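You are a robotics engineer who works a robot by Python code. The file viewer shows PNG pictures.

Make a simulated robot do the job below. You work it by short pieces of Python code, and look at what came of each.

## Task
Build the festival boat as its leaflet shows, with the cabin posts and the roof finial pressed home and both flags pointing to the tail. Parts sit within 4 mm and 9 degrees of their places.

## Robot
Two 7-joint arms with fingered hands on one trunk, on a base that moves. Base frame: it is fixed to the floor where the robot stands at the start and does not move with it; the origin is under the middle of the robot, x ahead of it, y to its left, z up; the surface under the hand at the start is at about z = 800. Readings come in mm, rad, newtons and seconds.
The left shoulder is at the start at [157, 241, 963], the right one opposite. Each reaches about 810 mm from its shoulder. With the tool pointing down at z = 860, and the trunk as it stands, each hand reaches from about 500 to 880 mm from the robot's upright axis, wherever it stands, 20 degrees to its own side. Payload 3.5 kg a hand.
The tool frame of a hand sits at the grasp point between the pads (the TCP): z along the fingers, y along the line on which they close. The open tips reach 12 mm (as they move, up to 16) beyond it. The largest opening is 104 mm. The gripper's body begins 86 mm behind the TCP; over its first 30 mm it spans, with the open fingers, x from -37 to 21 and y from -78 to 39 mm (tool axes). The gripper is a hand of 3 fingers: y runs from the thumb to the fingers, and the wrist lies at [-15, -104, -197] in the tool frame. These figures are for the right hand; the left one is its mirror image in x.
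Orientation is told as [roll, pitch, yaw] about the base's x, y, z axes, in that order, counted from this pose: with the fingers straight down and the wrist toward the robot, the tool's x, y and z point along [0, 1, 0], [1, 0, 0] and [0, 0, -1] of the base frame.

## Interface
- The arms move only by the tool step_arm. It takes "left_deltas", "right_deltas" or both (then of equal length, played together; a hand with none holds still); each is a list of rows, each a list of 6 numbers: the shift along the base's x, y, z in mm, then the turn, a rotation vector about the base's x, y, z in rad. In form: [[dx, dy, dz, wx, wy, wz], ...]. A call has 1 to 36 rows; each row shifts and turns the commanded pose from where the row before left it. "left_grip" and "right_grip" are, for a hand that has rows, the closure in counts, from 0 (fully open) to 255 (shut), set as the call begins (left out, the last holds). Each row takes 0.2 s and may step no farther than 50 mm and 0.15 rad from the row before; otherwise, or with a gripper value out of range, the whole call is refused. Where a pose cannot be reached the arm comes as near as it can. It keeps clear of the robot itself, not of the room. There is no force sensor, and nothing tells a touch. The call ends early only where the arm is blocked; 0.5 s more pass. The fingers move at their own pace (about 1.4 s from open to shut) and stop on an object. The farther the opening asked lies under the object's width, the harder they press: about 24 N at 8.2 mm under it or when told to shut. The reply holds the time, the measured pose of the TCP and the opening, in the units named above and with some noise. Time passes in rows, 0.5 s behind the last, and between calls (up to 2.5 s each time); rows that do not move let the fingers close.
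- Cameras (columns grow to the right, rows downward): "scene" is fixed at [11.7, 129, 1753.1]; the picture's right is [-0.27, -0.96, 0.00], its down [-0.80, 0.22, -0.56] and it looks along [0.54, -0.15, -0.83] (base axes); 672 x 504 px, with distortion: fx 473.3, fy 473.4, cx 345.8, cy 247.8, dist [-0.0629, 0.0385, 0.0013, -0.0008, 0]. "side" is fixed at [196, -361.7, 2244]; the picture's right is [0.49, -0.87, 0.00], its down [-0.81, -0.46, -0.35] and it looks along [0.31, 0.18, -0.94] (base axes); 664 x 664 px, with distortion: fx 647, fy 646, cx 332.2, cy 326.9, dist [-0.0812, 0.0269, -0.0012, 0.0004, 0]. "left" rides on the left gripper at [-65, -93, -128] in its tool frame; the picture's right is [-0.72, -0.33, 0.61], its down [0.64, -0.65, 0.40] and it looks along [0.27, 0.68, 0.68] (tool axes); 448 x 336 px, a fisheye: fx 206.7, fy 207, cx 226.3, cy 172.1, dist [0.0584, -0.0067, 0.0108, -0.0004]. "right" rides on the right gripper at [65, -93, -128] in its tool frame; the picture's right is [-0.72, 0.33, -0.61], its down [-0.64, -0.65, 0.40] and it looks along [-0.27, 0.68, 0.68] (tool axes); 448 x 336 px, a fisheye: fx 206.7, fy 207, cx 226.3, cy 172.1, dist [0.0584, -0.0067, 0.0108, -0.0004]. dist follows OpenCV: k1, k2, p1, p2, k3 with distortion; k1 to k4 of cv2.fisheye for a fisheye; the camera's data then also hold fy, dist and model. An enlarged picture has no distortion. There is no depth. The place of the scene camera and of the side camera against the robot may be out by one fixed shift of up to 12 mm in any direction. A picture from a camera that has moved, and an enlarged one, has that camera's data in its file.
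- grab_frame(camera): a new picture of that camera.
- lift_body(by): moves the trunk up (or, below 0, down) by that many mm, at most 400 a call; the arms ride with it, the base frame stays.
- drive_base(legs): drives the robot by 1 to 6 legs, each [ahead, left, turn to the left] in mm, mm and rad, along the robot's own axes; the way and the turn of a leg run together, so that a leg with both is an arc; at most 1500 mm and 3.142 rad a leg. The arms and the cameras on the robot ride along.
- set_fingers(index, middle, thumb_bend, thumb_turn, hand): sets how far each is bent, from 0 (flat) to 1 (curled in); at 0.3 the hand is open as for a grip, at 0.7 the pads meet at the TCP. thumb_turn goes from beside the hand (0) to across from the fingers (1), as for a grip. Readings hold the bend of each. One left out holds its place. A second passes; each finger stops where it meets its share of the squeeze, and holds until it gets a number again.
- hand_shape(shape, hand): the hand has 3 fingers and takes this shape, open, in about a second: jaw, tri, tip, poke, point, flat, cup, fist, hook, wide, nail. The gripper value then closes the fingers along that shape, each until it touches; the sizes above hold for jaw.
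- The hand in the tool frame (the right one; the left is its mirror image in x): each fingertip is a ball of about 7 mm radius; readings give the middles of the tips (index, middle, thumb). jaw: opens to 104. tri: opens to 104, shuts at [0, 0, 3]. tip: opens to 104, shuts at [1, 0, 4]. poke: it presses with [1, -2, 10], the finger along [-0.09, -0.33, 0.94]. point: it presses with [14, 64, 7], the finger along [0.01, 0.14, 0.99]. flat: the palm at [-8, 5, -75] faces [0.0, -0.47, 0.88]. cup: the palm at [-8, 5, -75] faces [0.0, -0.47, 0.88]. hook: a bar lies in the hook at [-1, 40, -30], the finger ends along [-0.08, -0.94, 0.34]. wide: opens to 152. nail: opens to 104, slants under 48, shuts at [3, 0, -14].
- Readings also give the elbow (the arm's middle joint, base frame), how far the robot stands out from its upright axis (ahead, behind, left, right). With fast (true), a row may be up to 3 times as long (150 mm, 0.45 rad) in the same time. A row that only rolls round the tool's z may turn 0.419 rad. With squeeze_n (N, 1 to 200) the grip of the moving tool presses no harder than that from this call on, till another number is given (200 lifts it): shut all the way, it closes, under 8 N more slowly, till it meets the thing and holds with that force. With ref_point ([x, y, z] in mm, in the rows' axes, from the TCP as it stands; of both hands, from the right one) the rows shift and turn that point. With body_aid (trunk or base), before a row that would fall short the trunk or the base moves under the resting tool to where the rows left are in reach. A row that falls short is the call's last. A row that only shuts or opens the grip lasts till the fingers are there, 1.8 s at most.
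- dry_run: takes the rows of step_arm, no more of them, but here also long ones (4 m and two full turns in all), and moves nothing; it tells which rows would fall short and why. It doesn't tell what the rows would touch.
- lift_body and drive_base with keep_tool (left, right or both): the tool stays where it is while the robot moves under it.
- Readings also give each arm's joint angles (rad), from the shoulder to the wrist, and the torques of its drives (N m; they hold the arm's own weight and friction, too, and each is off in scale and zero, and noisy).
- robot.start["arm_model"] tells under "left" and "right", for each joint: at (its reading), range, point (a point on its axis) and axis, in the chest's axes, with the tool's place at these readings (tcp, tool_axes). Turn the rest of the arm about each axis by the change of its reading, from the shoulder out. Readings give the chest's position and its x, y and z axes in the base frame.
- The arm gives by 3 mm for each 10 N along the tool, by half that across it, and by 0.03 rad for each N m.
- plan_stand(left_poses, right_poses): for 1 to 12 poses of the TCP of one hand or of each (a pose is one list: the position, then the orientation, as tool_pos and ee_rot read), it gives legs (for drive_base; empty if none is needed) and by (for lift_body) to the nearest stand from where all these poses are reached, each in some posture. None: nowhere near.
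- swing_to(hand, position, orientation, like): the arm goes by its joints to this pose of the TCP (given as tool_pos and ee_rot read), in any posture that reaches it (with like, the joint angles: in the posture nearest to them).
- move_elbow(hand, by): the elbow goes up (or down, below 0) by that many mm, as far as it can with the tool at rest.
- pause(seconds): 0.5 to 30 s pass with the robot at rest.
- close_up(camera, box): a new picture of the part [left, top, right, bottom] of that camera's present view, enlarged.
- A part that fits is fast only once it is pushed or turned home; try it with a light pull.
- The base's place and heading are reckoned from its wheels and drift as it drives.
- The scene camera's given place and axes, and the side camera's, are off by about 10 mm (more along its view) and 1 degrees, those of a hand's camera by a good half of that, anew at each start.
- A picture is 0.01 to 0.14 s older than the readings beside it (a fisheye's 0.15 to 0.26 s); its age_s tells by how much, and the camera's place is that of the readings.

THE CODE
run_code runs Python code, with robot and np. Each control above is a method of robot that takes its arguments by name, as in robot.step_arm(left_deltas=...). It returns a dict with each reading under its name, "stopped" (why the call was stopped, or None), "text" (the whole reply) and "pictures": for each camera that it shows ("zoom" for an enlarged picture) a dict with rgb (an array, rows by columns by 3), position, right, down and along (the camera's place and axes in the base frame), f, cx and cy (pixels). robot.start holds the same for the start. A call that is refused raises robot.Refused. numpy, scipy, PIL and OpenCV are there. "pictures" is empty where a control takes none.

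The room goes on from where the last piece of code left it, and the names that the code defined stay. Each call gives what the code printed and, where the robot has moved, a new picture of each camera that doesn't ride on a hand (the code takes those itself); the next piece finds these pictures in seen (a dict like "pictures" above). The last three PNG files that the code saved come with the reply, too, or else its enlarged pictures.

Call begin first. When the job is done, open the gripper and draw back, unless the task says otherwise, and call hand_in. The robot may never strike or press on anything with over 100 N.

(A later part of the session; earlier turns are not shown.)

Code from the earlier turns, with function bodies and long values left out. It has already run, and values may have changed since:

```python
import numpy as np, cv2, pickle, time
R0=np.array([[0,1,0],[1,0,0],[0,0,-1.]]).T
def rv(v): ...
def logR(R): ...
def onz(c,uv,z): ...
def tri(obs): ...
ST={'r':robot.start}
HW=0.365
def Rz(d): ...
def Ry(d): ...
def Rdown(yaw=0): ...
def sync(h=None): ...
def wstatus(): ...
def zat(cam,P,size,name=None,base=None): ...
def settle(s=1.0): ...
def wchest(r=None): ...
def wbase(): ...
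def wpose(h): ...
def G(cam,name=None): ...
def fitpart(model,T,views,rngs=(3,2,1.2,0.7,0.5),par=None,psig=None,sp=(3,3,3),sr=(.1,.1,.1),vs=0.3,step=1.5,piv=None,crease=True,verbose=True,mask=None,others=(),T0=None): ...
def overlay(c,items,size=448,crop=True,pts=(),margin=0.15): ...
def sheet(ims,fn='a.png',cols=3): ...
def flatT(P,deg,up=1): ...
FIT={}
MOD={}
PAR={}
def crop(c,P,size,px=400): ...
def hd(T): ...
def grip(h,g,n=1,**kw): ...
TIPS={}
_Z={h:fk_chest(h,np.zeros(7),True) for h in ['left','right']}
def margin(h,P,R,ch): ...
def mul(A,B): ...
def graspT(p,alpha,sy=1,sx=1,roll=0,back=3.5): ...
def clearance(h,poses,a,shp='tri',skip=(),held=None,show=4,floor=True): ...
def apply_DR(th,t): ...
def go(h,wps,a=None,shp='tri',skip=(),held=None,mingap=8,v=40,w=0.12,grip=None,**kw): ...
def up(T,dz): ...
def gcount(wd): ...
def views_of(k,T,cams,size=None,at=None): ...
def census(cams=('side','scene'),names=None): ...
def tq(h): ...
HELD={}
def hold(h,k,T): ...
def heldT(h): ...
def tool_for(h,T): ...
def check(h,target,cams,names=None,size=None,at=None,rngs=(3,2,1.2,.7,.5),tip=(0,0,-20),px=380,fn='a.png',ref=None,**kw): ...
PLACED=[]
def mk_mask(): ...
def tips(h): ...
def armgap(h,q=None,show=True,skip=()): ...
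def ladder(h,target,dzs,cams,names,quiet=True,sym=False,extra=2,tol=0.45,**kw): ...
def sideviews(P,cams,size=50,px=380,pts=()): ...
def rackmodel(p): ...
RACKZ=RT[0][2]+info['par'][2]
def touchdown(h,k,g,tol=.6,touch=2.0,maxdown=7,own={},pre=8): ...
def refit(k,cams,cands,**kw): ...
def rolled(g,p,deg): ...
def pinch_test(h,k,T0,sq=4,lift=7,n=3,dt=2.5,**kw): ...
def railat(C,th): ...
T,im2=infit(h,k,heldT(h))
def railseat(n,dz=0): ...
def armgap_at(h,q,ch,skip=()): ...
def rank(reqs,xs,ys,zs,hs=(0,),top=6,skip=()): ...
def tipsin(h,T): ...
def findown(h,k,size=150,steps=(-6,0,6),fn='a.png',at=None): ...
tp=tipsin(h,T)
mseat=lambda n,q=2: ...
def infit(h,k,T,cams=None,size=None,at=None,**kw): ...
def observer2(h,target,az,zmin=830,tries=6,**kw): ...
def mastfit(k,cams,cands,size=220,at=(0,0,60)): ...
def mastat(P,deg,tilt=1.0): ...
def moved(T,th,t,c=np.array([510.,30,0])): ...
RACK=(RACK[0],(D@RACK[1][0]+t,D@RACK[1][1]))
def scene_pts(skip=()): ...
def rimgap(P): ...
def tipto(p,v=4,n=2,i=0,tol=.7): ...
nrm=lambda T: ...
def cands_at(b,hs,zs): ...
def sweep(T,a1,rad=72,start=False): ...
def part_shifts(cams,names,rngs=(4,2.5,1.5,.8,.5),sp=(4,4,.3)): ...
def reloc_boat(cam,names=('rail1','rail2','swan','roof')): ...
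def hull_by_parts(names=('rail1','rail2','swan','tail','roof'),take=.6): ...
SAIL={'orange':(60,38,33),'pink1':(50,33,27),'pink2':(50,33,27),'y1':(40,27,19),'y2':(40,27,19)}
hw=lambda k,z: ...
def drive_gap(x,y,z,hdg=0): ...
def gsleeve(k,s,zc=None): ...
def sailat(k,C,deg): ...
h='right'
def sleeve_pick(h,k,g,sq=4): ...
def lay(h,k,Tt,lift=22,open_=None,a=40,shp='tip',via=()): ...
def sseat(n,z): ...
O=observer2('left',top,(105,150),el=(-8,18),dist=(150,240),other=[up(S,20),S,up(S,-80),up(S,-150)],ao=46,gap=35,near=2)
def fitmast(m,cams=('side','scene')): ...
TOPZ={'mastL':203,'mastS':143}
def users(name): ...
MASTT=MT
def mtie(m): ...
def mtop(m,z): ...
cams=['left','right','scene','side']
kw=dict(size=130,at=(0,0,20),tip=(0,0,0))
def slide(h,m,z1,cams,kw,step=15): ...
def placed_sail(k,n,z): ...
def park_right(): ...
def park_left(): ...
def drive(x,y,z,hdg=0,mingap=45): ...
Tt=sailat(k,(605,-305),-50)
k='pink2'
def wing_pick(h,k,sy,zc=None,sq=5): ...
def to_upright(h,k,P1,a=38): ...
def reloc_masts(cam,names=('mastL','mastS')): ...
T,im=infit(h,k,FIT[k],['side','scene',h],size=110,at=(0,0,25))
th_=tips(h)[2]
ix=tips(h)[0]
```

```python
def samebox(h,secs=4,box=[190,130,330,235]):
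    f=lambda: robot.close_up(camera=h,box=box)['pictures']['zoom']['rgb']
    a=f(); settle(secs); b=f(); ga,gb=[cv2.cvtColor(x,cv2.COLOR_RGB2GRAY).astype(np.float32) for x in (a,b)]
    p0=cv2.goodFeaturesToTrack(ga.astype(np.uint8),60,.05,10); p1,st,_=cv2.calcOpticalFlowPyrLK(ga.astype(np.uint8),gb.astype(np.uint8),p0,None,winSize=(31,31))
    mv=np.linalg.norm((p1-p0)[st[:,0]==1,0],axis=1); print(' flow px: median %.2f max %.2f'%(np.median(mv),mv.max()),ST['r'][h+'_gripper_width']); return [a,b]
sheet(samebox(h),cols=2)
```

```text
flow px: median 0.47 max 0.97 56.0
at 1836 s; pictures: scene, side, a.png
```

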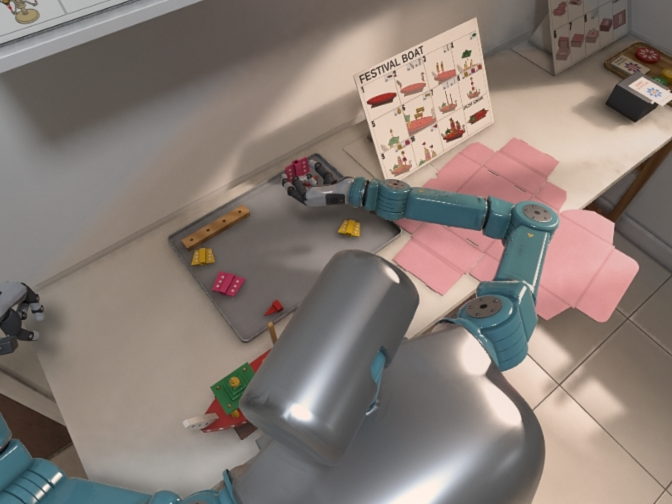

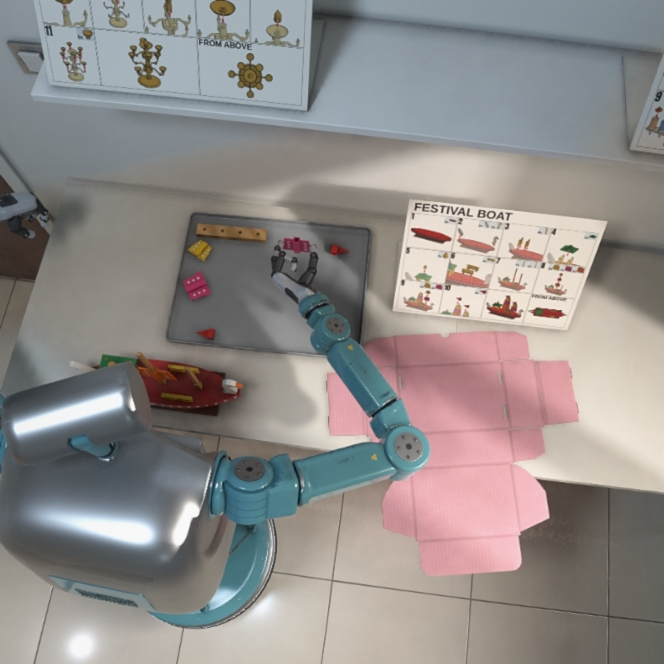

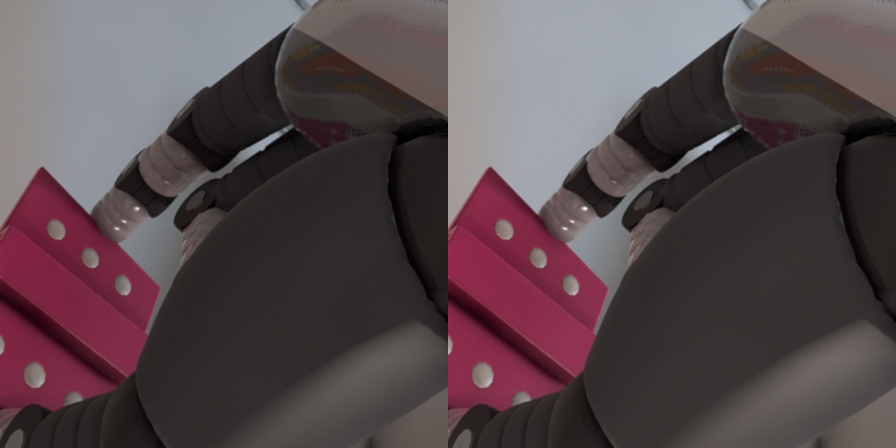

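```python
hold(h,k,T); FIT[k]=T
drive(-190,-50,1225); hull_by_parts(); MASTT={m:fitmast(m) for m in ('mastL','mastS')}
OL=O; go('left',[up(OL,90),OL],shp='tip',mingap=30,v=30); settle(.8); armgap('left'); reloc_masts('left')
T,im2=infit(h,k,heldT(h),[h,'side','scene'],size=120,at=(0,0,20),rngs=(5,3,2,1,.6,.5)); hold(h,k,T); FIT[k]=T
def over_mast(h,m,n,via,a=38,dzs=(15,8,4,2.7)):
    global Tt
    yaw=logR(MASTT[m][1]@FIT[m][1].T)[2]*.6; Tt=(mtop(m,TOPZ[m])[0],rv([0,0,yaw])@sseat(n,0)[1]); S=tool_for(h,Tt)
    go(h,[(np.array(via,float),S[1]),up(S,38),up(S,25)],a=a,shp='tip',held=HELD[h],v=20,mingap=12); settle(.8); armgap(h); FIT[HELD[h][0]]=heldT(h)
    check(h,Tt,cams,mtie(m),fn=None,**kw); e,ang=ladder(h,Tt,dzs,cams,mtie(m),extra=3,**kw)
    sheet(sideviews(Tt[0]+[0,0,2],['left','right','side'],size=36,px=380),'b.png'); return e,ang
kw=dict(size=120,at=(0,0,18),tip=(0,0,0)); e,ang=over_mast(h,'mastL','main',[440,-200,1125])
```

```text
drive gaps [(112, 'tail'), (77, 'swan')]
 base [-187.29  -52.25    0.01] chest z 1225.0
   rail1 [ 0.15 -0.4   0.11] 192/377
   rail2 [ 0.3  -0.45  0.11] 388/571
   swan [ 0.2  -0.16  0.01] 232/329
   tail [ 0.17 -0.17 -0.02] 252/283
   roof [0.41 0.33 0.36] 766/1189
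 hull by parts [ 0.25 -0.17] -0.01 deg rms 0.29
  mastL foot [ 0.11 -0.14  0.01] top [0.34 0.21 0.01] ang [-0.1   0.07 -0.25] [199, 218] [285, 293]
  mastS foot [-0.02  0.17  0.19] top [-0.07  0.23  0.19] ang [-0.02 -0.02  2.95] [210, 293] [333, 334]
 gaps: finial 68.3 (thumb @11), roof 70.7 (thumb @11), post2 73.0 (thumb @11)
 arm left tail 207, finial 225, roof 226
   mastL [-5.46 -5.94  0.44] 177 237
   mastS [-3.89 -6.2   0.35] 256 307
 drift [4.53 6.09 0.  ]
 P [ 466.01 -261.24 1098.6 ] x [-1.   -0.01  0.01] tips in part [ -0.96 -34.75  27.09] [-1.15 35.05 26.6 ] ['186/288', '250/333', '246/287'] 54.7
 gaps: mastL 25.5 (part @14), mastS 97.8 (part @14), floor 238.7 (cam @9)
 arm right mastL 188, mastS 192, orange 231
 tie left 237/295 [ 0.99  0.31 -0.44]
 tie right 273/274 [ 0.82  1.62 -0.09]
 fit inl ['le 0/205', 'ri 0/272', 'sc 0/318', 'si 0/295'] sd [3. 3. 3.] [5.73 5.73 5.73] shift [0. 0. 0. 0.]
 in hand shifted [0. 0. 0.] [ 0.  0. -0.] 
 TIP-target [ 0.78 -0.69 25.39] ang [ 0.1   0.19 -0.24]
 dz 15.0 tip [ 0.51  2.06 14.69] ang [0.09 0.16 0.31]
 dz 8.0 tip [-0.09 -1.8   8.19] ang [-1.69  0.51  0.83]
 dz 4.0 tip [-0.51 -0.65  4.15] ang [-0.16  0.46  0.01]
 tie left 212/272 [ 0.96  0.35 -0.42]
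 tie right 224/257 [0.44 1.89 0.9 ]
 fit inl ['le 0/278', 'ri 0/270', 'sc 0/321', 'si 0/295'] sd [3. 3. 3.] [5.73 5.73 5.73] shift [0. 0. 0. 0.]
 in hand shifted [0. 0. 0.] [0. 0. 0.] 
 TIP-target [0.24 0.22 1.73] ang [-0.05 -0.2  -0.05]
 arm right mastS 179, mastL 181, orange 215
at 1856 s; pictures: scene, side, a.png, b.png
```

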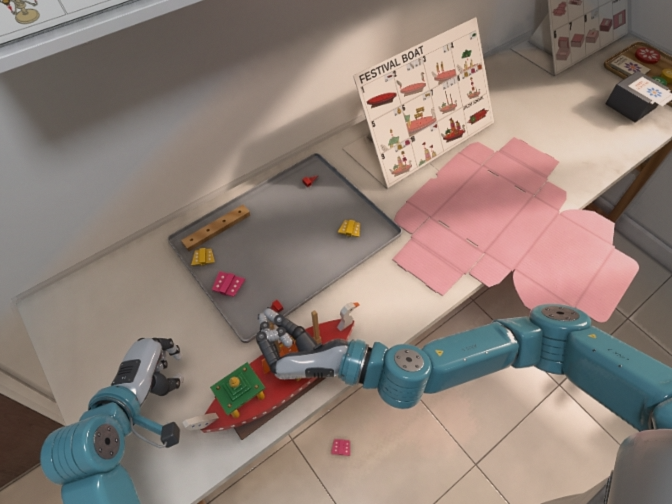

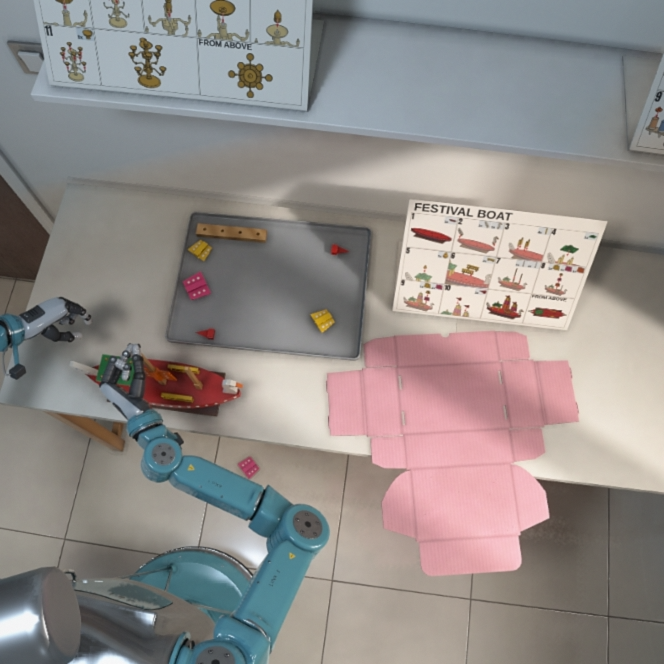

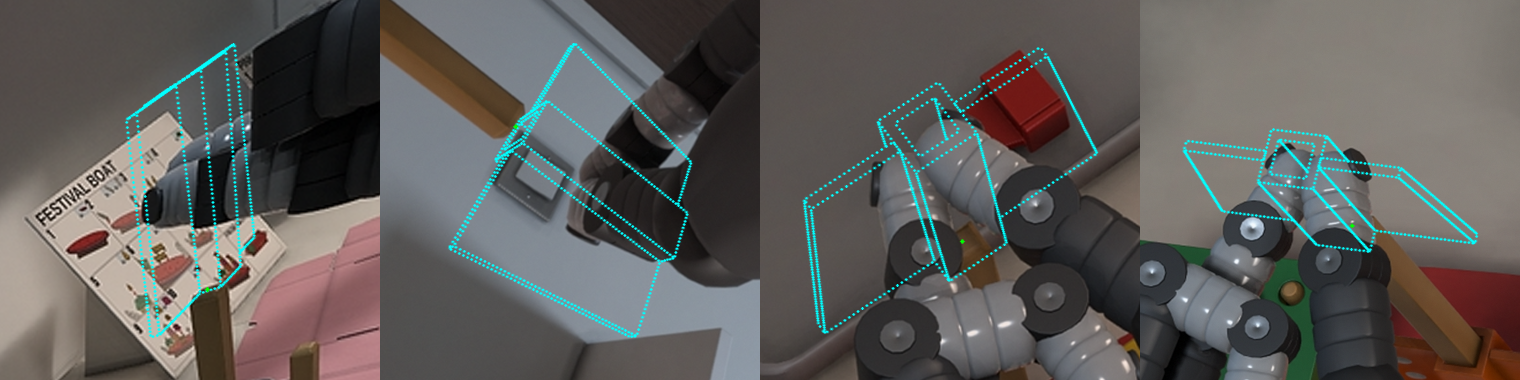

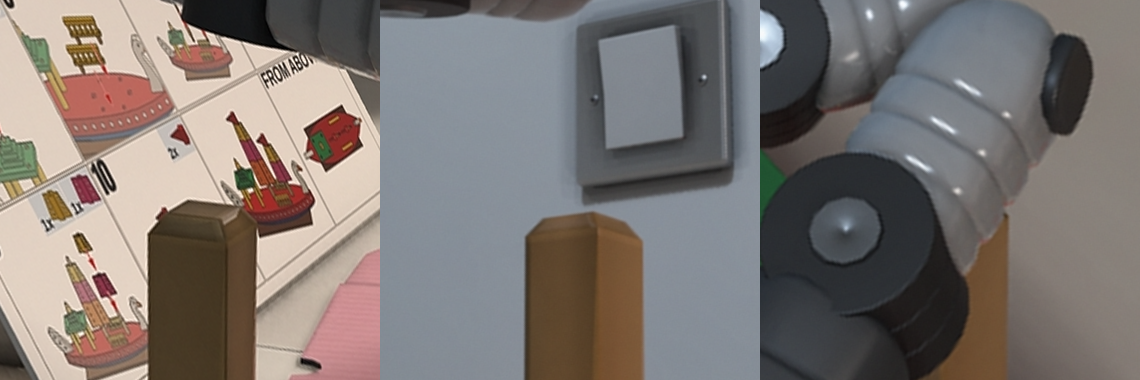

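```python
HELD.pop(h); sync(h); P,R=wpose(h); go(h,[(P+[-10,0,25],R),(P+[-30,-120,35],R)],shp='tip',skip=('pink2',),mingap=10,v=15); go(h,[([400,-380,1100],Rdown(20))],shp='tip',mingap=15,w=.1); park_left(); settle(.8)
cs,cd=G('scene'),G('side'); Pf=tri([(cs,(341,447)),(cd,(248,466))]); print(Pf, onz(cs,(341,447),7), onz(cd,(248,466),7))
Pf=onz(cd,(248,466),7); FIT['pink2']=flatT(Pf,0); hull_by_parts(); census(names=PLACED)
print(ST['r']['text'][-520:])
sheet([crop(zat(c,Pf,200),Pf,200,500) for c in ('side','scene')]+[crop(zat('side',[385,20,880],420),[385,20,880],420,500)])
```

```text
gaps: mastL 21.6 (thumb @0), mastS 99.1 (thumb @0), floor 257.4 (palm @0)
 gaps: pink2 75.5 (index @0), floor 289.0 (index @17), mastL inf (index @0)
 gaps: roof 73.6 (thumb @0), finial 75.8 (thumb @0), post2 77.0 (thumb @0)
(array([333.92, -82.85,  22.1 ]), [np.float64(1.11958038140824), np.float64(1.1195803814082308)]) [335.25 -84.72   7.  ] [336.94 -80.44   7.  ]
   rail1 [ 0.14 -0.39  0.11] 194/377
   rail2 [ 0.31 -0.45  0.14] 396/592
   swan [ 0.21 -0.15 -0.01] 230/329
   tail [ 0.17 -0.18 -0.02] 250/283
   roof [0.41 0.34 0.36] 774/1189
 hull by parts [ 0.25 -0.17] -0.01 deg rms 0.29
swan [0.1, -0.1, 0.0] ['117/140', '135/189']; tail [-0.0, -0.5, 0.1] ['124/147', '134/147']; post0 [-0.5, -0.0, 0.0] ['29/147', '32/147']; post1 [-0.1, -0.1, -0.1] ['60/147', '38/149']; post2 [0.3, -0.4, 0.0] ['38/146', '27/147']; post3 [-0.0, 0.1, -0.0] ['44/146', '47/148']; roof [0.4, 0.3, 0.4] ['383/668', '398/624']; finial [0.7, 0.4, 0.2] ['27/50', '41/51']; rail1 [0.1, -0.4, 0.1] ['124/299', '79/307']; rail2 [0.3, -0.3, 0.2] ['170/305', '207/316']; mastL [-0.0, -0.2, 0.0] ['245/453', '232/454']; mastS [0.1, 0.2, 0.1] ['207/333', '298/334']; orange [0.6, -0.2, 0.3] ['346/448', '383/443']; 
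, 0.7, 1.0]
right_fingertips: [[1.9, 3.7, 3.8], [-8.6, -2.4, -57.0], [-0.7, -5.8, 3.4]]
right_joint angles: [1.267, 0.873, -0.661, 1.52, 1.176, -1.471, 0.073]
right_joint torques: [8.28, 1.92, 6.37, 1.44, -0.12, 0.7, 0.17]
right_elbow: [267.4, -426.8, 1160.0]
trunk travel left (down, up): [-319.0, 435.0]
robot x, y, heading: [-147.3, -103.5, 0.397]
stands out: [635.0, 240.0, 494.0, 535.0]
chest position: [-113.6, -88.6, 1225.4]
chest axes: [[0.9161, 0.385, -0.1123], [-0.3875, 0.9219, 0.0], [0.1036, 0.0435, 0.9937]]
at 1866 s; pictures: scene, side, a.png
```

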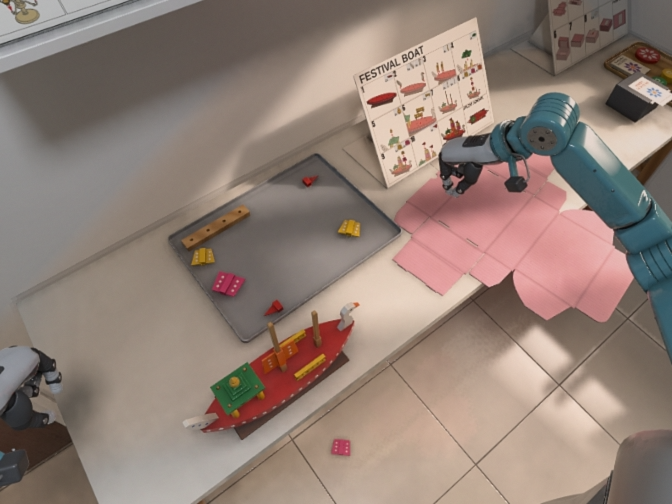

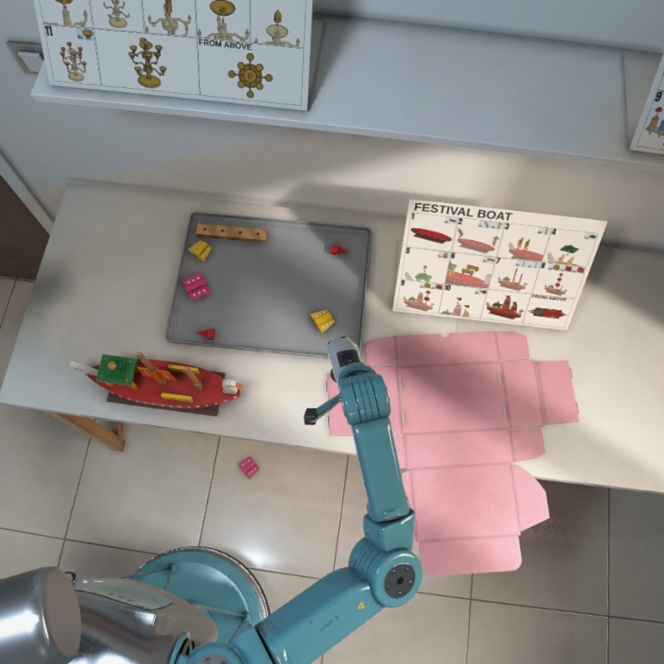

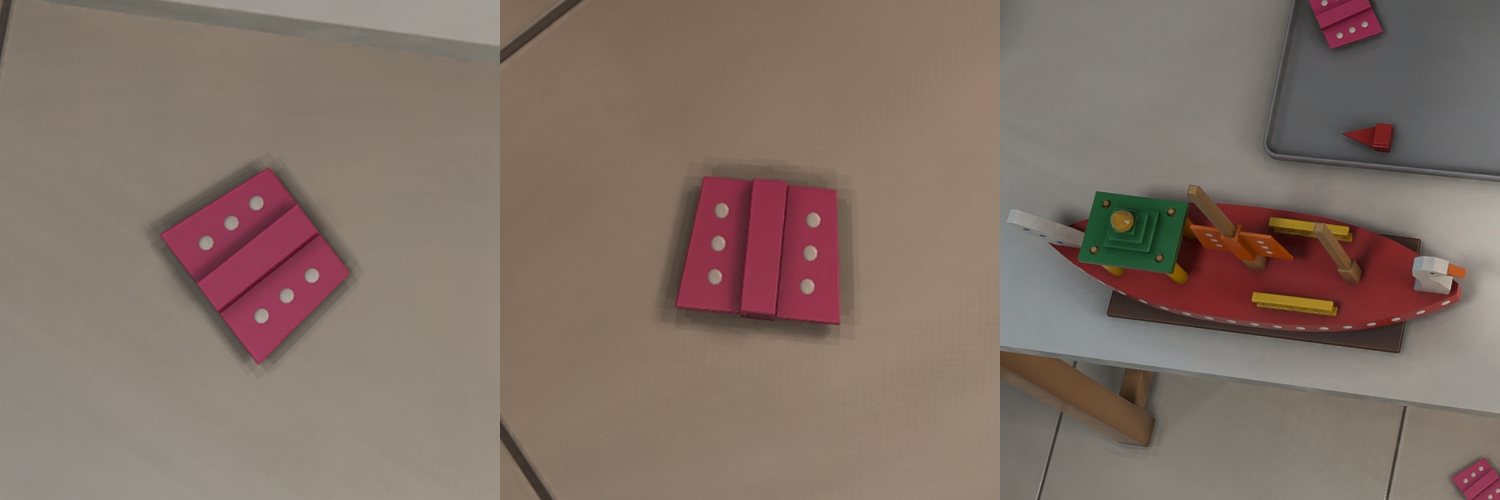

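```python
import inspect, time
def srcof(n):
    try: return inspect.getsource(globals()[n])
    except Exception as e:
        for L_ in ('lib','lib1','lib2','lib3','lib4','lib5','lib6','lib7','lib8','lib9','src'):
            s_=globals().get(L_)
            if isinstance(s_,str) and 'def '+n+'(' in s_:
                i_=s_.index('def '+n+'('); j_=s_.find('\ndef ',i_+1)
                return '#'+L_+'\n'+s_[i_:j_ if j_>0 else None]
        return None
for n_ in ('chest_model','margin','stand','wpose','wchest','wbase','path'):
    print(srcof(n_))
import os; print(os.listdir('.'))
```

```text
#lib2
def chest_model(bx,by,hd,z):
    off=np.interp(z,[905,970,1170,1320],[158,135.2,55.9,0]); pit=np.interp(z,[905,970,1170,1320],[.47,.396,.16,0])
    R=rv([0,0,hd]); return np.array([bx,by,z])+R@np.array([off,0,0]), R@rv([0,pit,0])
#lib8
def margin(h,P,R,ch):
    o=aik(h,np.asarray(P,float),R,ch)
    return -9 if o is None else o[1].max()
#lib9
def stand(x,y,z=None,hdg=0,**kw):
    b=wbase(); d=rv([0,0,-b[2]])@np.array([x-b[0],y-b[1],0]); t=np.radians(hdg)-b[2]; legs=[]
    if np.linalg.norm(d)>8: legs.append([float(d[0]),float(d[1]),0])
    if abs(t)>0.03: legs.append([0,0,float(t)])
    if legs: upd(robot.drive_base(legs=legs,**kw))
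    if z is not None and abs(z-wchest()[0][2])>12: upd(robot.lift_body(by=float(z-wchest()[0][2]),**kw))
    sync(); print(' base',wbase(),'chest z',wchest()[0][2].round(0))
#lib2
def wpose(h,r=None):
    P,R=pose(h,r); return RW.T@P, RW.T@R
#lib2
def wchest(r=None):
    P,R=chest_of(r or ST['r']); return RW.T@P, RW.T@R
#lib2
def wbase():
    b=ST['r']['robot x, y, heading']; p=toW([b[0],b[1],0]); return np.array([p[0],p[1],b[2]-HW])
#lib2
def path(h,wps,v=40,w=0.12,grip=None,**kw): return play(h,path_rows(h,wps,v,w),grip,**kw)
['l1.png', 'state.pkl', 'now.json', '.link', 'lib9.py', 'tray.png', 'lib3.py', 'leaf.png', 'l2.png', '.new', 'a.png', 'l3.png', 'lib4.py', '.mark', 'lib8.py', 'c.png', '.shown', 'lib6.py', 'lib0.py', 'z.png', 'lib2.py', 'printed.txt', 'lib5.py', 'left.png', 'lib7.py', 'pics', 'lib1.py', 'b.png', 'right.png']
at 1866 s; pictures: none, as the robot has not moved
```

```python
for zt in (10,50,100,150,200,300,400):
    for pitch in (0,0.5,-0.5):
        try:
            r_=robot.plan_stand(right_poses=[[336,-82,zt,0,pitch,0]])
            print(zt,pitch,r_['text'][:260].replace('\n',' '))
        except Exception as e: print(zt,pitch,'ERR',e)
print(robot.start['arm_model']['right'])
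```

```text
10 0 legs: None by: None
10 0.5 legs: None by: None
10 -0.5 legs: None by: None
50 0 legs: None by: None
50 0.5 legs: None by: None
50 -0.5 legs: None by: None
100 0 legs: None by: None
100 0.5 legs: None by: None
100 -0.5 legs: None by: None
150 0 legs: None by: None
150 0.5 legs: [[150.0, 0.0, 0.0], [0.0, 0.0, 0.262]] by: -300.0
150 -0.5 legs: None by: None
200 0 legs: [[150.0, 75.0, 0.0]] by: -300.0
200 0.5 legs: [[150.0, 0.0, 0.0], [0.0, 0.0, 0.262]] by: -300.0
200 -0.5 legs: None by: None
300 0 legs: [] by: -300.0
300 0.5 legs: [[75.0, 0.0, 0.0]] by: -300.0
300 -0.5 legs: [[75.0, 75.0, 0.0]] by: -300.0
400 0 legs: [] by: -300.0
400 0.5 legs: [] by: -300.0
400 -0.5 legs: [] by: -300.0
{'at': [2.4199, 0.39881, -1.06832, 1.68704, 1.42908, -2.00992, 1.21056], 'range': [[-1.15192, 2.96706], [-0.40143, 2.56563], [-2.56563, 2.56563], [0.03491, 2.51327], [-2.86234, 2.86234], [-2.00713, 2.00713], [-3.00197, 3.00197]], 'point': [[20.0, -173.5, 0.0], [20.0, -240.5, 0.0], [75.1, -275.6, 62.6], [199.7, -334.4, 225.1], [198.3, -267.3, 290.4], [159.2, -106.9, 383.0], [206.7, -106.9, 355.3]], 'axis': [[0.0, -1.0, 0.0], [0.7506, 0.0, -0.6607], [0.6089, -0.3883, 0.6918], [-0.7814, -0.4438, 0.4387], [-0.2063, 0.8472, 0.4895], [0.4727, -0.3517, 0.808], [0.8632, 0.0, -0.5049]], 'slides': [False, False, False, False, False, False, False], 'tcp': [331.6, -91.9, 241.3], 'tool_axes': [[-0.0005, 1.0, -0.0007], [0.9227, 0.0007, 0.3855], [0.3855, -0.0005, -0.9227]]}
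at 1866 s; pictures: scene, side
```

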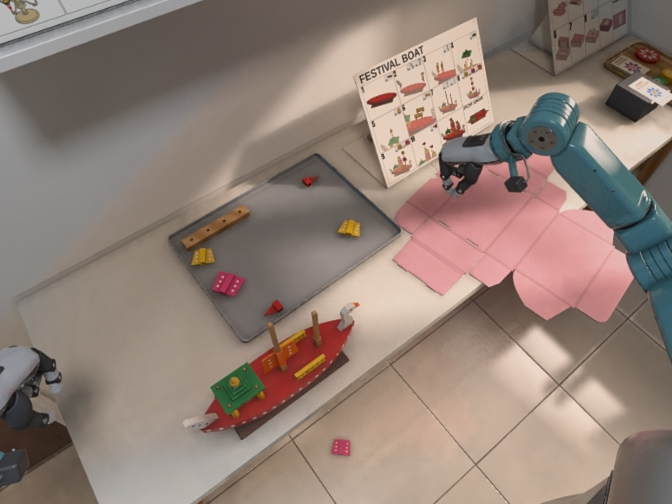

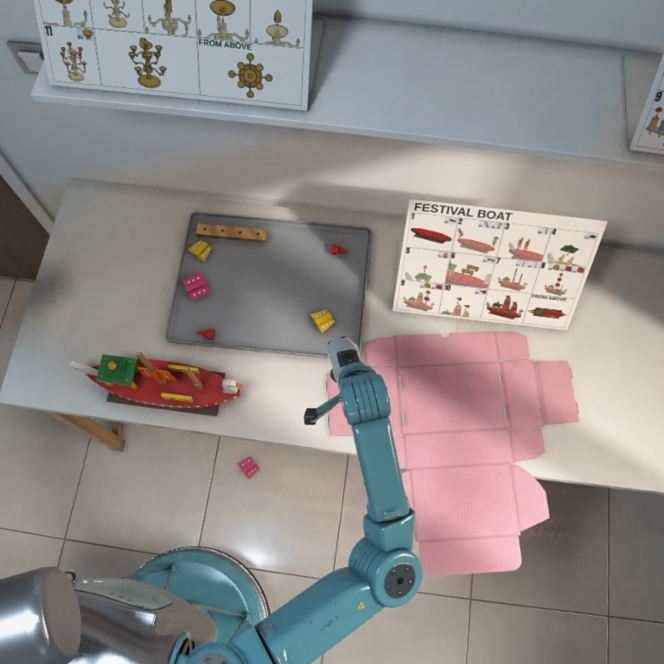

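```python
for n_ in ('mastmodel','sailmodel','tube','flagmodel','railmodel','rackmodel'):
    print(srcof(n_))
for k in ('mastL','mastS','pink2','orange','y1','flag1','rail1'):
    print(k, PAR.get(k), np.ptp(MOD[k]['V'],axis=0))
print(list(MOD.keys()), list(MOD['mastS'].keys()))
for k in ('mastS','mastL','pink2'):
    V_u=MOD[k]['V']; print(k,[(float(z_),np.abs(V_u[np.abs(V_u[:,2]-z_)<1e-6,:2]).max(0).round(1).tolist(),np.abs(V_u[np.abs(V_u[:,2]-z_)<1e-6,:2]).min(0).round(1).tolist()) for z_ in np.unique(V_u[:,2])])
print(str(RACK)[:300]); print(str(RACKZ)[:100])
```

```text
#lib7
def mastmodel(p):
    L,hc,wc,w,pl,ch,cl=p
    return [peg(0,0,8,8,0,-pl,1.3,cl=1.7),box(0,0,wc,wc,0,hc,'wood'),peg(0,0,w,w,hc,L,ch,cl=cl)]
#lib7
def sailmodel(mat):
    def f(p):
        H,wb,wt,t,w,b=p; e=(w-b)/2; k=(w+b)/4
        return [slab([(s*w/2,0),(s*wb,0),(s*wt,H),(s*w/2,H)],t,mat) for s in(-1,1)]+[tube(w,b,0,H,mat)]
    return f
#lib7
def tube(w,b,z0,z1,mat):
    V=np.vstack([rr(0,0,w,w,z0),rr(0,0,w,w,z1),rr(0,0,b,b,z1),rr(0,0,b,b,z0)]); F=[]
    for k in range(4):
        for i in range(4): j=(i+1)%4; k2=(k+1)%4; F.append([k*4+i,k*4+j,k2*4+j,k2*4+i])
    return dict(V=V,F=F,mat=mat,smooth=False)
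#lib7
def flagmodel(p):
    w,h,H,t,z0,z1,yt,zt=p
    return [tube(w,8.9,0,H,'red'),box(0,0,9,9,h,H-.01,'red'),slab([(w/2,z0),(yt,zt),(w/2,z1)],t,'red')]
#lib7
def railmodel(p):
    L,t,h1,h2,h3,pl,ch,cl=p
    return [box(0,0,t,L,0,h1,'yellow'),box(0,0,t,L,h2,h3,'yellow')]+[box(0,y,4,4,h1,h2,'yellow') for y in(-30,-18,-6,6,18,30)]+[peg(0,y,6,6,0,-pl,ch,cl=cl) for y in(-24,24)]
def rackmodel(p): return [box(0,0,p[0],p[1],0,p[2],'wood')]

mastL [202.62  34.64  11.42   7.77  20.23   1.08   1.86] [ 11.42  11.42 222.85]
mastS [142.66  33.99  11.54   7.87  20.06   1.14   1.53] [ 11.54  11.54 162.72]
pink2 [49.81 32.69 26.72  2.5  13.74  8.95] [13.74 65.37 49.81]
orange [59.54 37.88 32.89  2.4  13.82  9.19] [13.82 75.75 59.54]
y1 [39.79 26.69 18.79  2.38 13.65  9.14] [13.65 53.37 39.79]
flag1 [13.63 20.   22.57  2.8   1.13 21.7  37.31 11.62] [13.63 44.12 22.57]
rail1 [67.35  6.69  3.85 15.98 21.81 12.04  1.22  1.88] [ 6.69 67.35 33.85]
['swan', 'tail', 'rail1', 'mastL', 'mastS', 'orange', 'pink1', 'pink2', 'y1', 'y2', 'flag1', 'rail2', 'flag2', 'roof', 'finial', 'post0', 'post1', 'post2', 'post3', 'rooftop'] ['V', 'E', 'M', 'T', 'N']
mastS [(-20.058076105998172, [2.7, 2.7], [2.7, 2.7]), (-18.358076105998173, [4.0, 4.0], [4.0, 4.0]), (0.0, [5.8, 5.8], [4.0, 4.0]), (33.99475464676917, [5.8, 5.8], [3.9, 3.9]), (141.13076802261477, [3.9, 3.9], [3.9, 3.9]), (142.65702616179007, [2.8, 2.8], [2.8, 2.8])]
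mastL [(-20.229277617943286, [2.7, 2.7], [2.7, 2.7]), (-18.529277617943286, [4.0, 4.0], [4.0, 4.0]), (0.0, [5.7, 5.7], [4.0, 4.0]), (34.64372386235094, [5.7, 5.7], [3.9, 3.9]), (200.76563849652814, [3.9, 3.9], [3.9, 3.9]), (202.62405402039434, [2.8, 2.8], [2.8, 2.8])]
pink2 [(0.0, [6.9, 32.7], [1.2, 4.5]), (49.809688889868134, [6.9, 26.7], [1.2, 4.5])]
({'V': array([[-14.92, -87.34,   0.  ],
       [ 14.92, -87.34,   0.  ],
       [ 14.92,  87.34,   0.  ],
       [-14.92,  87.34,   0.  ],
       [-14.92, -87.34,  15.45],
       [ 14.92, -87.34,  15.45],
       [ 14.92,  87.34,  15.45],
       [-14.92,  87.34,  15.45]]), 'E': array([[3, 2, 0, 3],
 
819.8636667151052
at 1866 s; pictures: none, as the robot has not moved
```

```python
print(ST['r']['trunk travel left (down, up)'], ST['r']['stands out'], wchest()[0], HW)
P0_,Rt0_,pts_,axs_=_Z['right']; print(np.array(pts_).round(1), P0_, Rt0_.round(3), 'wrist in tool',(Rt0_.T@(pts_[5]-P0_)).round(1))
print(TIPS)
def floorT(C,deg,z=6.9): return flatT([C[0]-24.9*np.cos(np.radians(deg)),C[1]-24.9*np.sin(np.radians(deg)),z],deg)
zs1=[zat(c_,[336,-82,7],130) for c_ in ('scene','side')]
print([z_['position'] for z_ in zs1])
res_=[]
for dg in (-58,-52,-46):
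    for zf in (-6,0,7,14):
        try:
            T2,info=fitpart(MOD['pink2'],floorT([336,-82],dg,zf),zs1,rngs=(8,5,3,2,1.2),sp=(8,8,8),sr=(.003,.003,.1),verbose=False,vs=3)
            res_.append((sum(info['inl'])/sum(info['nvis']),T2,info))
        except Exception as e: print(e)
res_.sort(key=lambda t:-t[0])
for s_,T_,i_ in res_[:4]: print(round(s_,2),T_[0],hd(T_),i_['sh'].round(1).tolist())
Tf=res_[0][1]
sheet([overlay(v_,[(MOD['pink2'],(Tf[0]+s_,Tf[1]))],450,crop=False) for v_,s_ in zip(zs1,res_[0][2]['sh'])])
```

```text
[-319.0, 435.0] [635.0, 240.0, 494.0, 535.0] [-146.01  -45.22 1225.4 ] 0.365
[[  20.  -173.5    0. ]
 [  20.  -240.5    0. ]
 [  20.  -240.5  -90.5]
 [  48.7 -240.5 -301.6]
 [  19.9 -240.4 -390.7]
 [  19.9 -240.3 -580. ]
 [  19.9 -240.4 -635. ]] [ -15.48 -225.34 -800.33] [[ 0.   0.8 -0.6]
 [ 1.   0.   0. ]
 [ 0.  -0.6 -0.8]] wrist in tool [ -15.  -104.4 -197.2]
{'jaw': [(0, 103.7, array([[  5.2,  57.9,   3.1],
       [-10.9,  58.4,   3.5],
       [  0. , -59.2,   2.1]])), (60, 79.9, array([[  6.3,  45.9,   4.3],
       [-11.5,  46. ,   3.9],
       [  0.5, -47.3,   2.6]])), (100, 62.2, array([[  6.1,  37.5,   4.1],
       [-11. ,  37.6,   4.3],
       [  0.8, -39.5,   2.8]])), (140, 44.8, array([[  6. ,  29.7,   4. ],
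       [-11.2,  30. ,   3.9],
       [ -0.4, -30.8,   3.3]])), (170, 34.3, array([[  5.9,  23. ,   4. ],
       [-11.3,  23.7,   3.4],
       [  0.1, -23.9,   3.2]])), (200, 21.2, array([[  5.9,  18.5,   4.2],
       [-11.1,  18.4,   4.5],
       [  0.1, -18.5,   3.4]])), (225, 11.5, array([[  5.1,  14. ,   4. ],
       [-10.5,  12.9,   3.8],
       [  0.1, -13.8,   2.7]])), (255, 0.0, array([[  6. ,   2.5,   3.8],
       [-11.1,   3.6,   2.4],
       [ -0.3,  -6. ,   2. ]]))], 'tip': [(0, 97.5, array([[ -0.2,  58. ,   1.4],
       [ -8.6,  -4.2, -47.1],
       [ -0.9, -58.4,   0.8]])), (60, 82.1, array([[ -0.4,  45.9,   4.2],
       [ -8.6,  -4.2, -47.1],
       [  0. , -47.5,   3.8]])), (100, 66.8, array([[  0.3,  38.3,   4.2],
       [ -8.6,  -4.2, -47.1],
       [ -0.2, -40.5,   2.9]])), (140, 45.1, array([[ -0.4,  30.7,   4.4],
       [ -8.6,  -4.2, -47.1],
       [ -0.1, -31. ,   3.3]])), (170, 34.4, array([[ -0.3,  22.7,   3.4],
       [ -8.6,  -4.2, -47.1],
       [  0.5, -24.2,   1.8]])), (200, 21.9, array([[  0.7,  15.6,   2.9],
       [ -9.2,  -3.7, -47.9],
       [  0. , -15. ,   1.5]])), (225, 12.5, array([[  1.5,  11.9,   4.5],
       [ -8.5,  -3.7, -46.5],
       [  0.4, -13. ,   3. ]])), (255, 0.0, array([[  2.6,   2.7,   4. ],
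       [ -9.8,  -4.2, -47.8],
       [ -0.9,  -7.2,   3.2]]))], 'nail': [(0, 103.5, array([[ -0.5,  58.5,   1.9],
       [ -8.5,  -4. , -47.4],
       [  0.6, -60.2,   1.2]])), (60, 78.3, array([[  0.1,  46.2,   4. ],
       [ -8.5,  -4. , -47.4],
       [  0.1, -47.5,   2.8]])), (100, 63.3, array([[  0.1,  38.7,  -2.7],
       [ -8.5,  -4. , -47.4],
       [  0.1, -39.4,  -2.9]])), (140, 42.2, array([[  1.3,  27. , -14. ],
       [ -9.3,  -3.8, -49.3],
       [  1.5, -28.2, -14.5]])), (170, 34.4, array([[  2.2,  23.9, -14.6],
       [ -9.3,  -4.1, -46.9],
       [  1.3, -24.6, -15. ]])), (200, 23.5, array([[  3.2,  18. , -13.9],
       [ -9.3,  -4.1, -46.9],
       [  2.2, -19.1, -15.5]])), (225, 12.9, array([[  2.4,  12.4, -13.8],
       [ -9.3,  -4.1, -46.9],
       [  3.3, -13.9, -14.8]])), (255, 0.0, array([[  3.7,   2.8, -14.3],
       [-10.1,  -4.3, -48.2],
       [  3.3,  -6.9, -15.8]]))], 'tri': [(0, 102.9, array([[  8.4,  57.9,   3.4],
       [ -8.9,  58.9,   4.3],
       [ -0.3, -59.7,   0.4]])), (60, 78.8, array([[  7.7,  46.8,   4.1],
       [ -7.3,  45.7,   3.8],
       [ -0.3, -48. ,   3.1]])), (100, 62.0, array([[  8.9,  37.5,   4.8],
       [ -8.8,  38.7,   3.4],
       [  0.3, -37.8,   2.7]])), (140, 46.3, array([[  8.1,  29.9,   4.1],
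       [ -8.9,  30.6,   2.3],
       [  0.1, -31.1,   3.3]])), (170, 35.3, array([[  8.9,  23.5,   3.7],
       [ -9. ,  24. ,   4.2],
       [  0.2, -25.1,   3.1]])), (200, 19.2, array([[  8.9,  17.1,   3.3],
       [ -9.1,  18.3,   4.4],
       [ -0.1, -17.6,   3.7]])), (225, 11.8, array([[  9. ,  13.7,   3.4],
       [ -9.2,  13. ,   4.5],
       [  0.9, -13.8,   2.7]])), (255, 0.0, array([[  7.6,   3.5,   4.5],
       [-10. ,   1.8,   3.3],
       [ -0.5,  -2.2,   1.3]]))]}
[array([  54.25,  113.69, 1740.04]), array([  56.94, -411.68, 2239.47])]
0.77 [315.74 -68.24   4.38] -41.32994629038556 [[-0.2, -0.8, 0.9], [-0.0, 0.4, -1.2]]
0.77 [315.71 -68.25   5.08] -41.325669467094734 [[-0.2, -0.8, 0.4], [-0.0, 0.4, -1.6]]
0.77 [315.79 -68.24   3.59] -41.328948590207546 [[-0.2, -0.9, 1.3], [-0.0, 0.5, -0.8]]
0.77 [315.73 -68.27   4.98] -41.32590078621962 [[-0.2, -0.8, 0.3], [-0.0, 0.4, -1.5]]
at 1866 s; pictures: a.png
```

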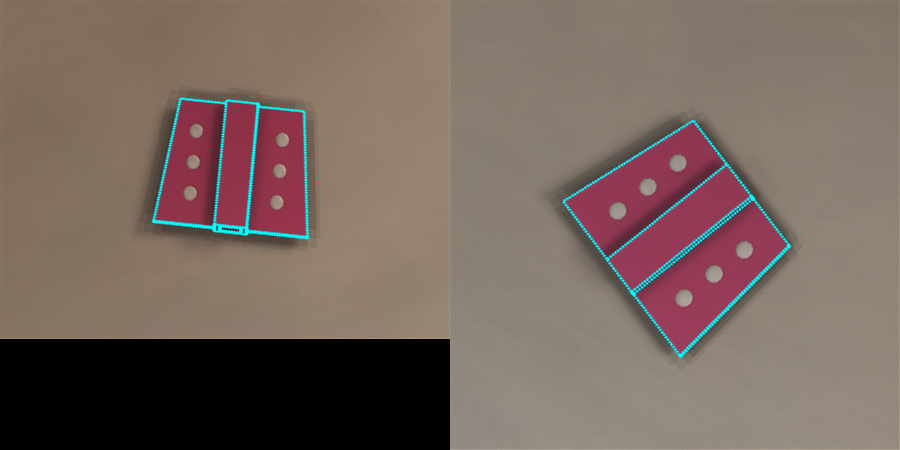

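```python
FIT['pink2']=(np.array([315.7,-68.2,6.9]),Tf[1])
from PIL import Image
a_=G('left'); b_=G('right')
Image.fromarray(np.hstack([a_['rgb'],b_['rgb']])).resize((1792,672)).save('a.png')
wstatus()
print(a_['position'],a_['along'],b_['position'],b_['along'])
```

```text
left [ 399.21  309.05 1150.7 ] x [ 0.5   0.87 -0.  ] y [ 0.87 -0.5   0.  ] z [ 0.   -0.01 -1.  ] w 20.7 
   q [ 1.32  0.68 -0.33  1.31  1.08 -1.75 -0.28] elb [ 111.72  388.7  1160.5 ]
right [ 400.41 -376.46 1098.41] x [-0.34  0.94 -0.  ] y [ 0.94  0.34 -0.  ] z [-0. -0. -1.] w 0.1 
   q [ 1.27  0.87 -0.66  1.52  1.18 -1.47  0.07] elb [  84.13 -496.57 1160.  ]
base [-182.84  -46.12    0.01] chest [-146.01  -45.22 1225.4 ] t 1866.2
[ 278.87  297.32 1283.37] [ 0.73 -0.11 -0.68] [ 304.32 -352.06 1217.43] [ 0.74 -0.03 -0.67]
at 1866 s; pictures: a.png
```

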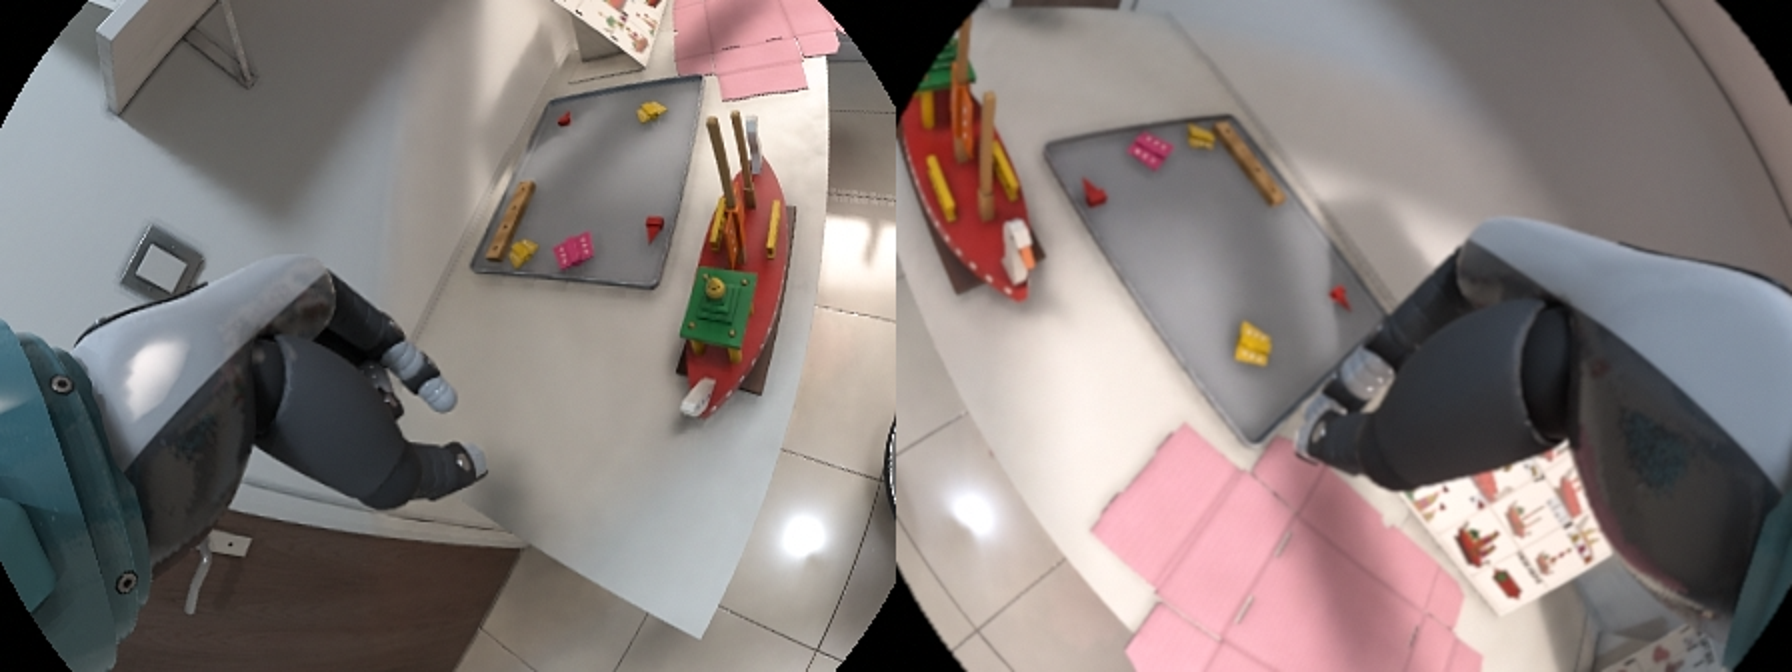

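```python
go('left',[([250,380,1150],Rdown(20)),([150,480,1150],Rdown(80))],shp='tip')
settle(.6); a_=G('left'); print(a_['position'],a_['along'])
Image.fromarray(a_['rgb']).resize((1120,840)).save('a.png')
```

```text
left hand would fall short: row 3 (row 3: joint 6 at its end (1 is at the shoulder); short by 34.0 mm and 0.262 rad; another posture of the arm reaches the last pose; with body_aid the robot looks for a place from which the rows are in reach)
left fingertips at the last pose, as now bent (base frame): [[-42.0, 527.0, 1146.0], [-47.0, 505.0, 1197.0], [-35.0, 493.0, 1147.0]]
Traceback (most recent call last):
  File "code237", line 2, in <module>
    go('left',[([250,380,1150],Rdown(20)),([150,480,1150],Rdown(80))],shp='tip')
    ~~^^^^^^^^^^^^^^^^^^^^^^^^^^^^^^^^^^^^^^^^^^^^^^^^^^^^^^^^^^^^^^^^^^^^^^^^^^
RuntimeError: not in reach
at 1866 s; pictures: scene, side
```

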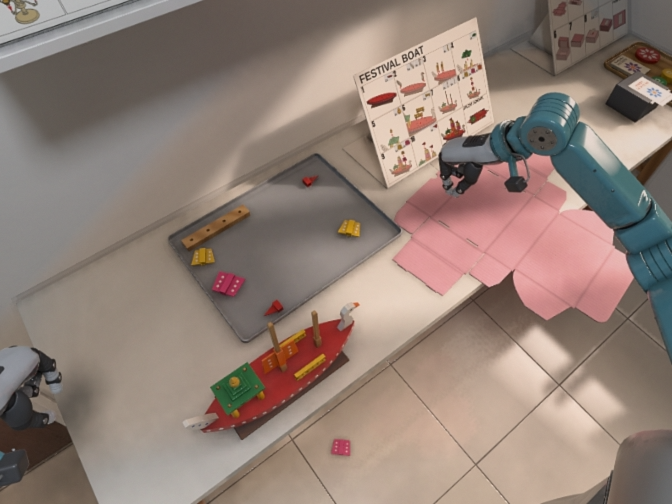

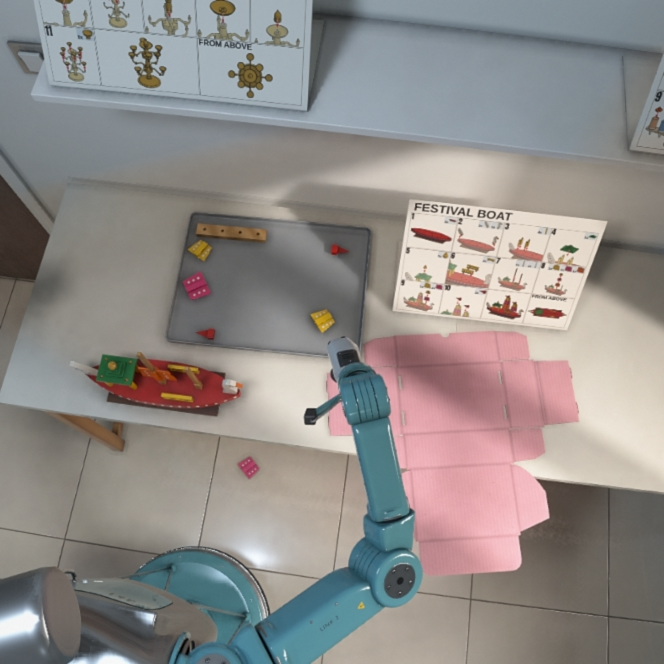

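```python
Rl=Rz(55)@Ry(-25)@R0
print(Rl[:,2], margin('left',[270,480,1120],Rl,wchest()))
go('left',[([270,480,1120],Rl)],shp='tip')
settle(.6); a_=G('left'); print(a_['position'],a_['along'])
Image.fromarray(a_['rgb']).resize((1120,840)).save('a.png')
```

```text
[ 0.24  0.35 -0.91] 0.33747290739370905
 gaps: floor 313.6 (thumb @9)
[ 248.23  318.8  1198.5 ] [ 0.29  0.9  -0.33]
at 1870 s; pictures: scene, side, a.png
```

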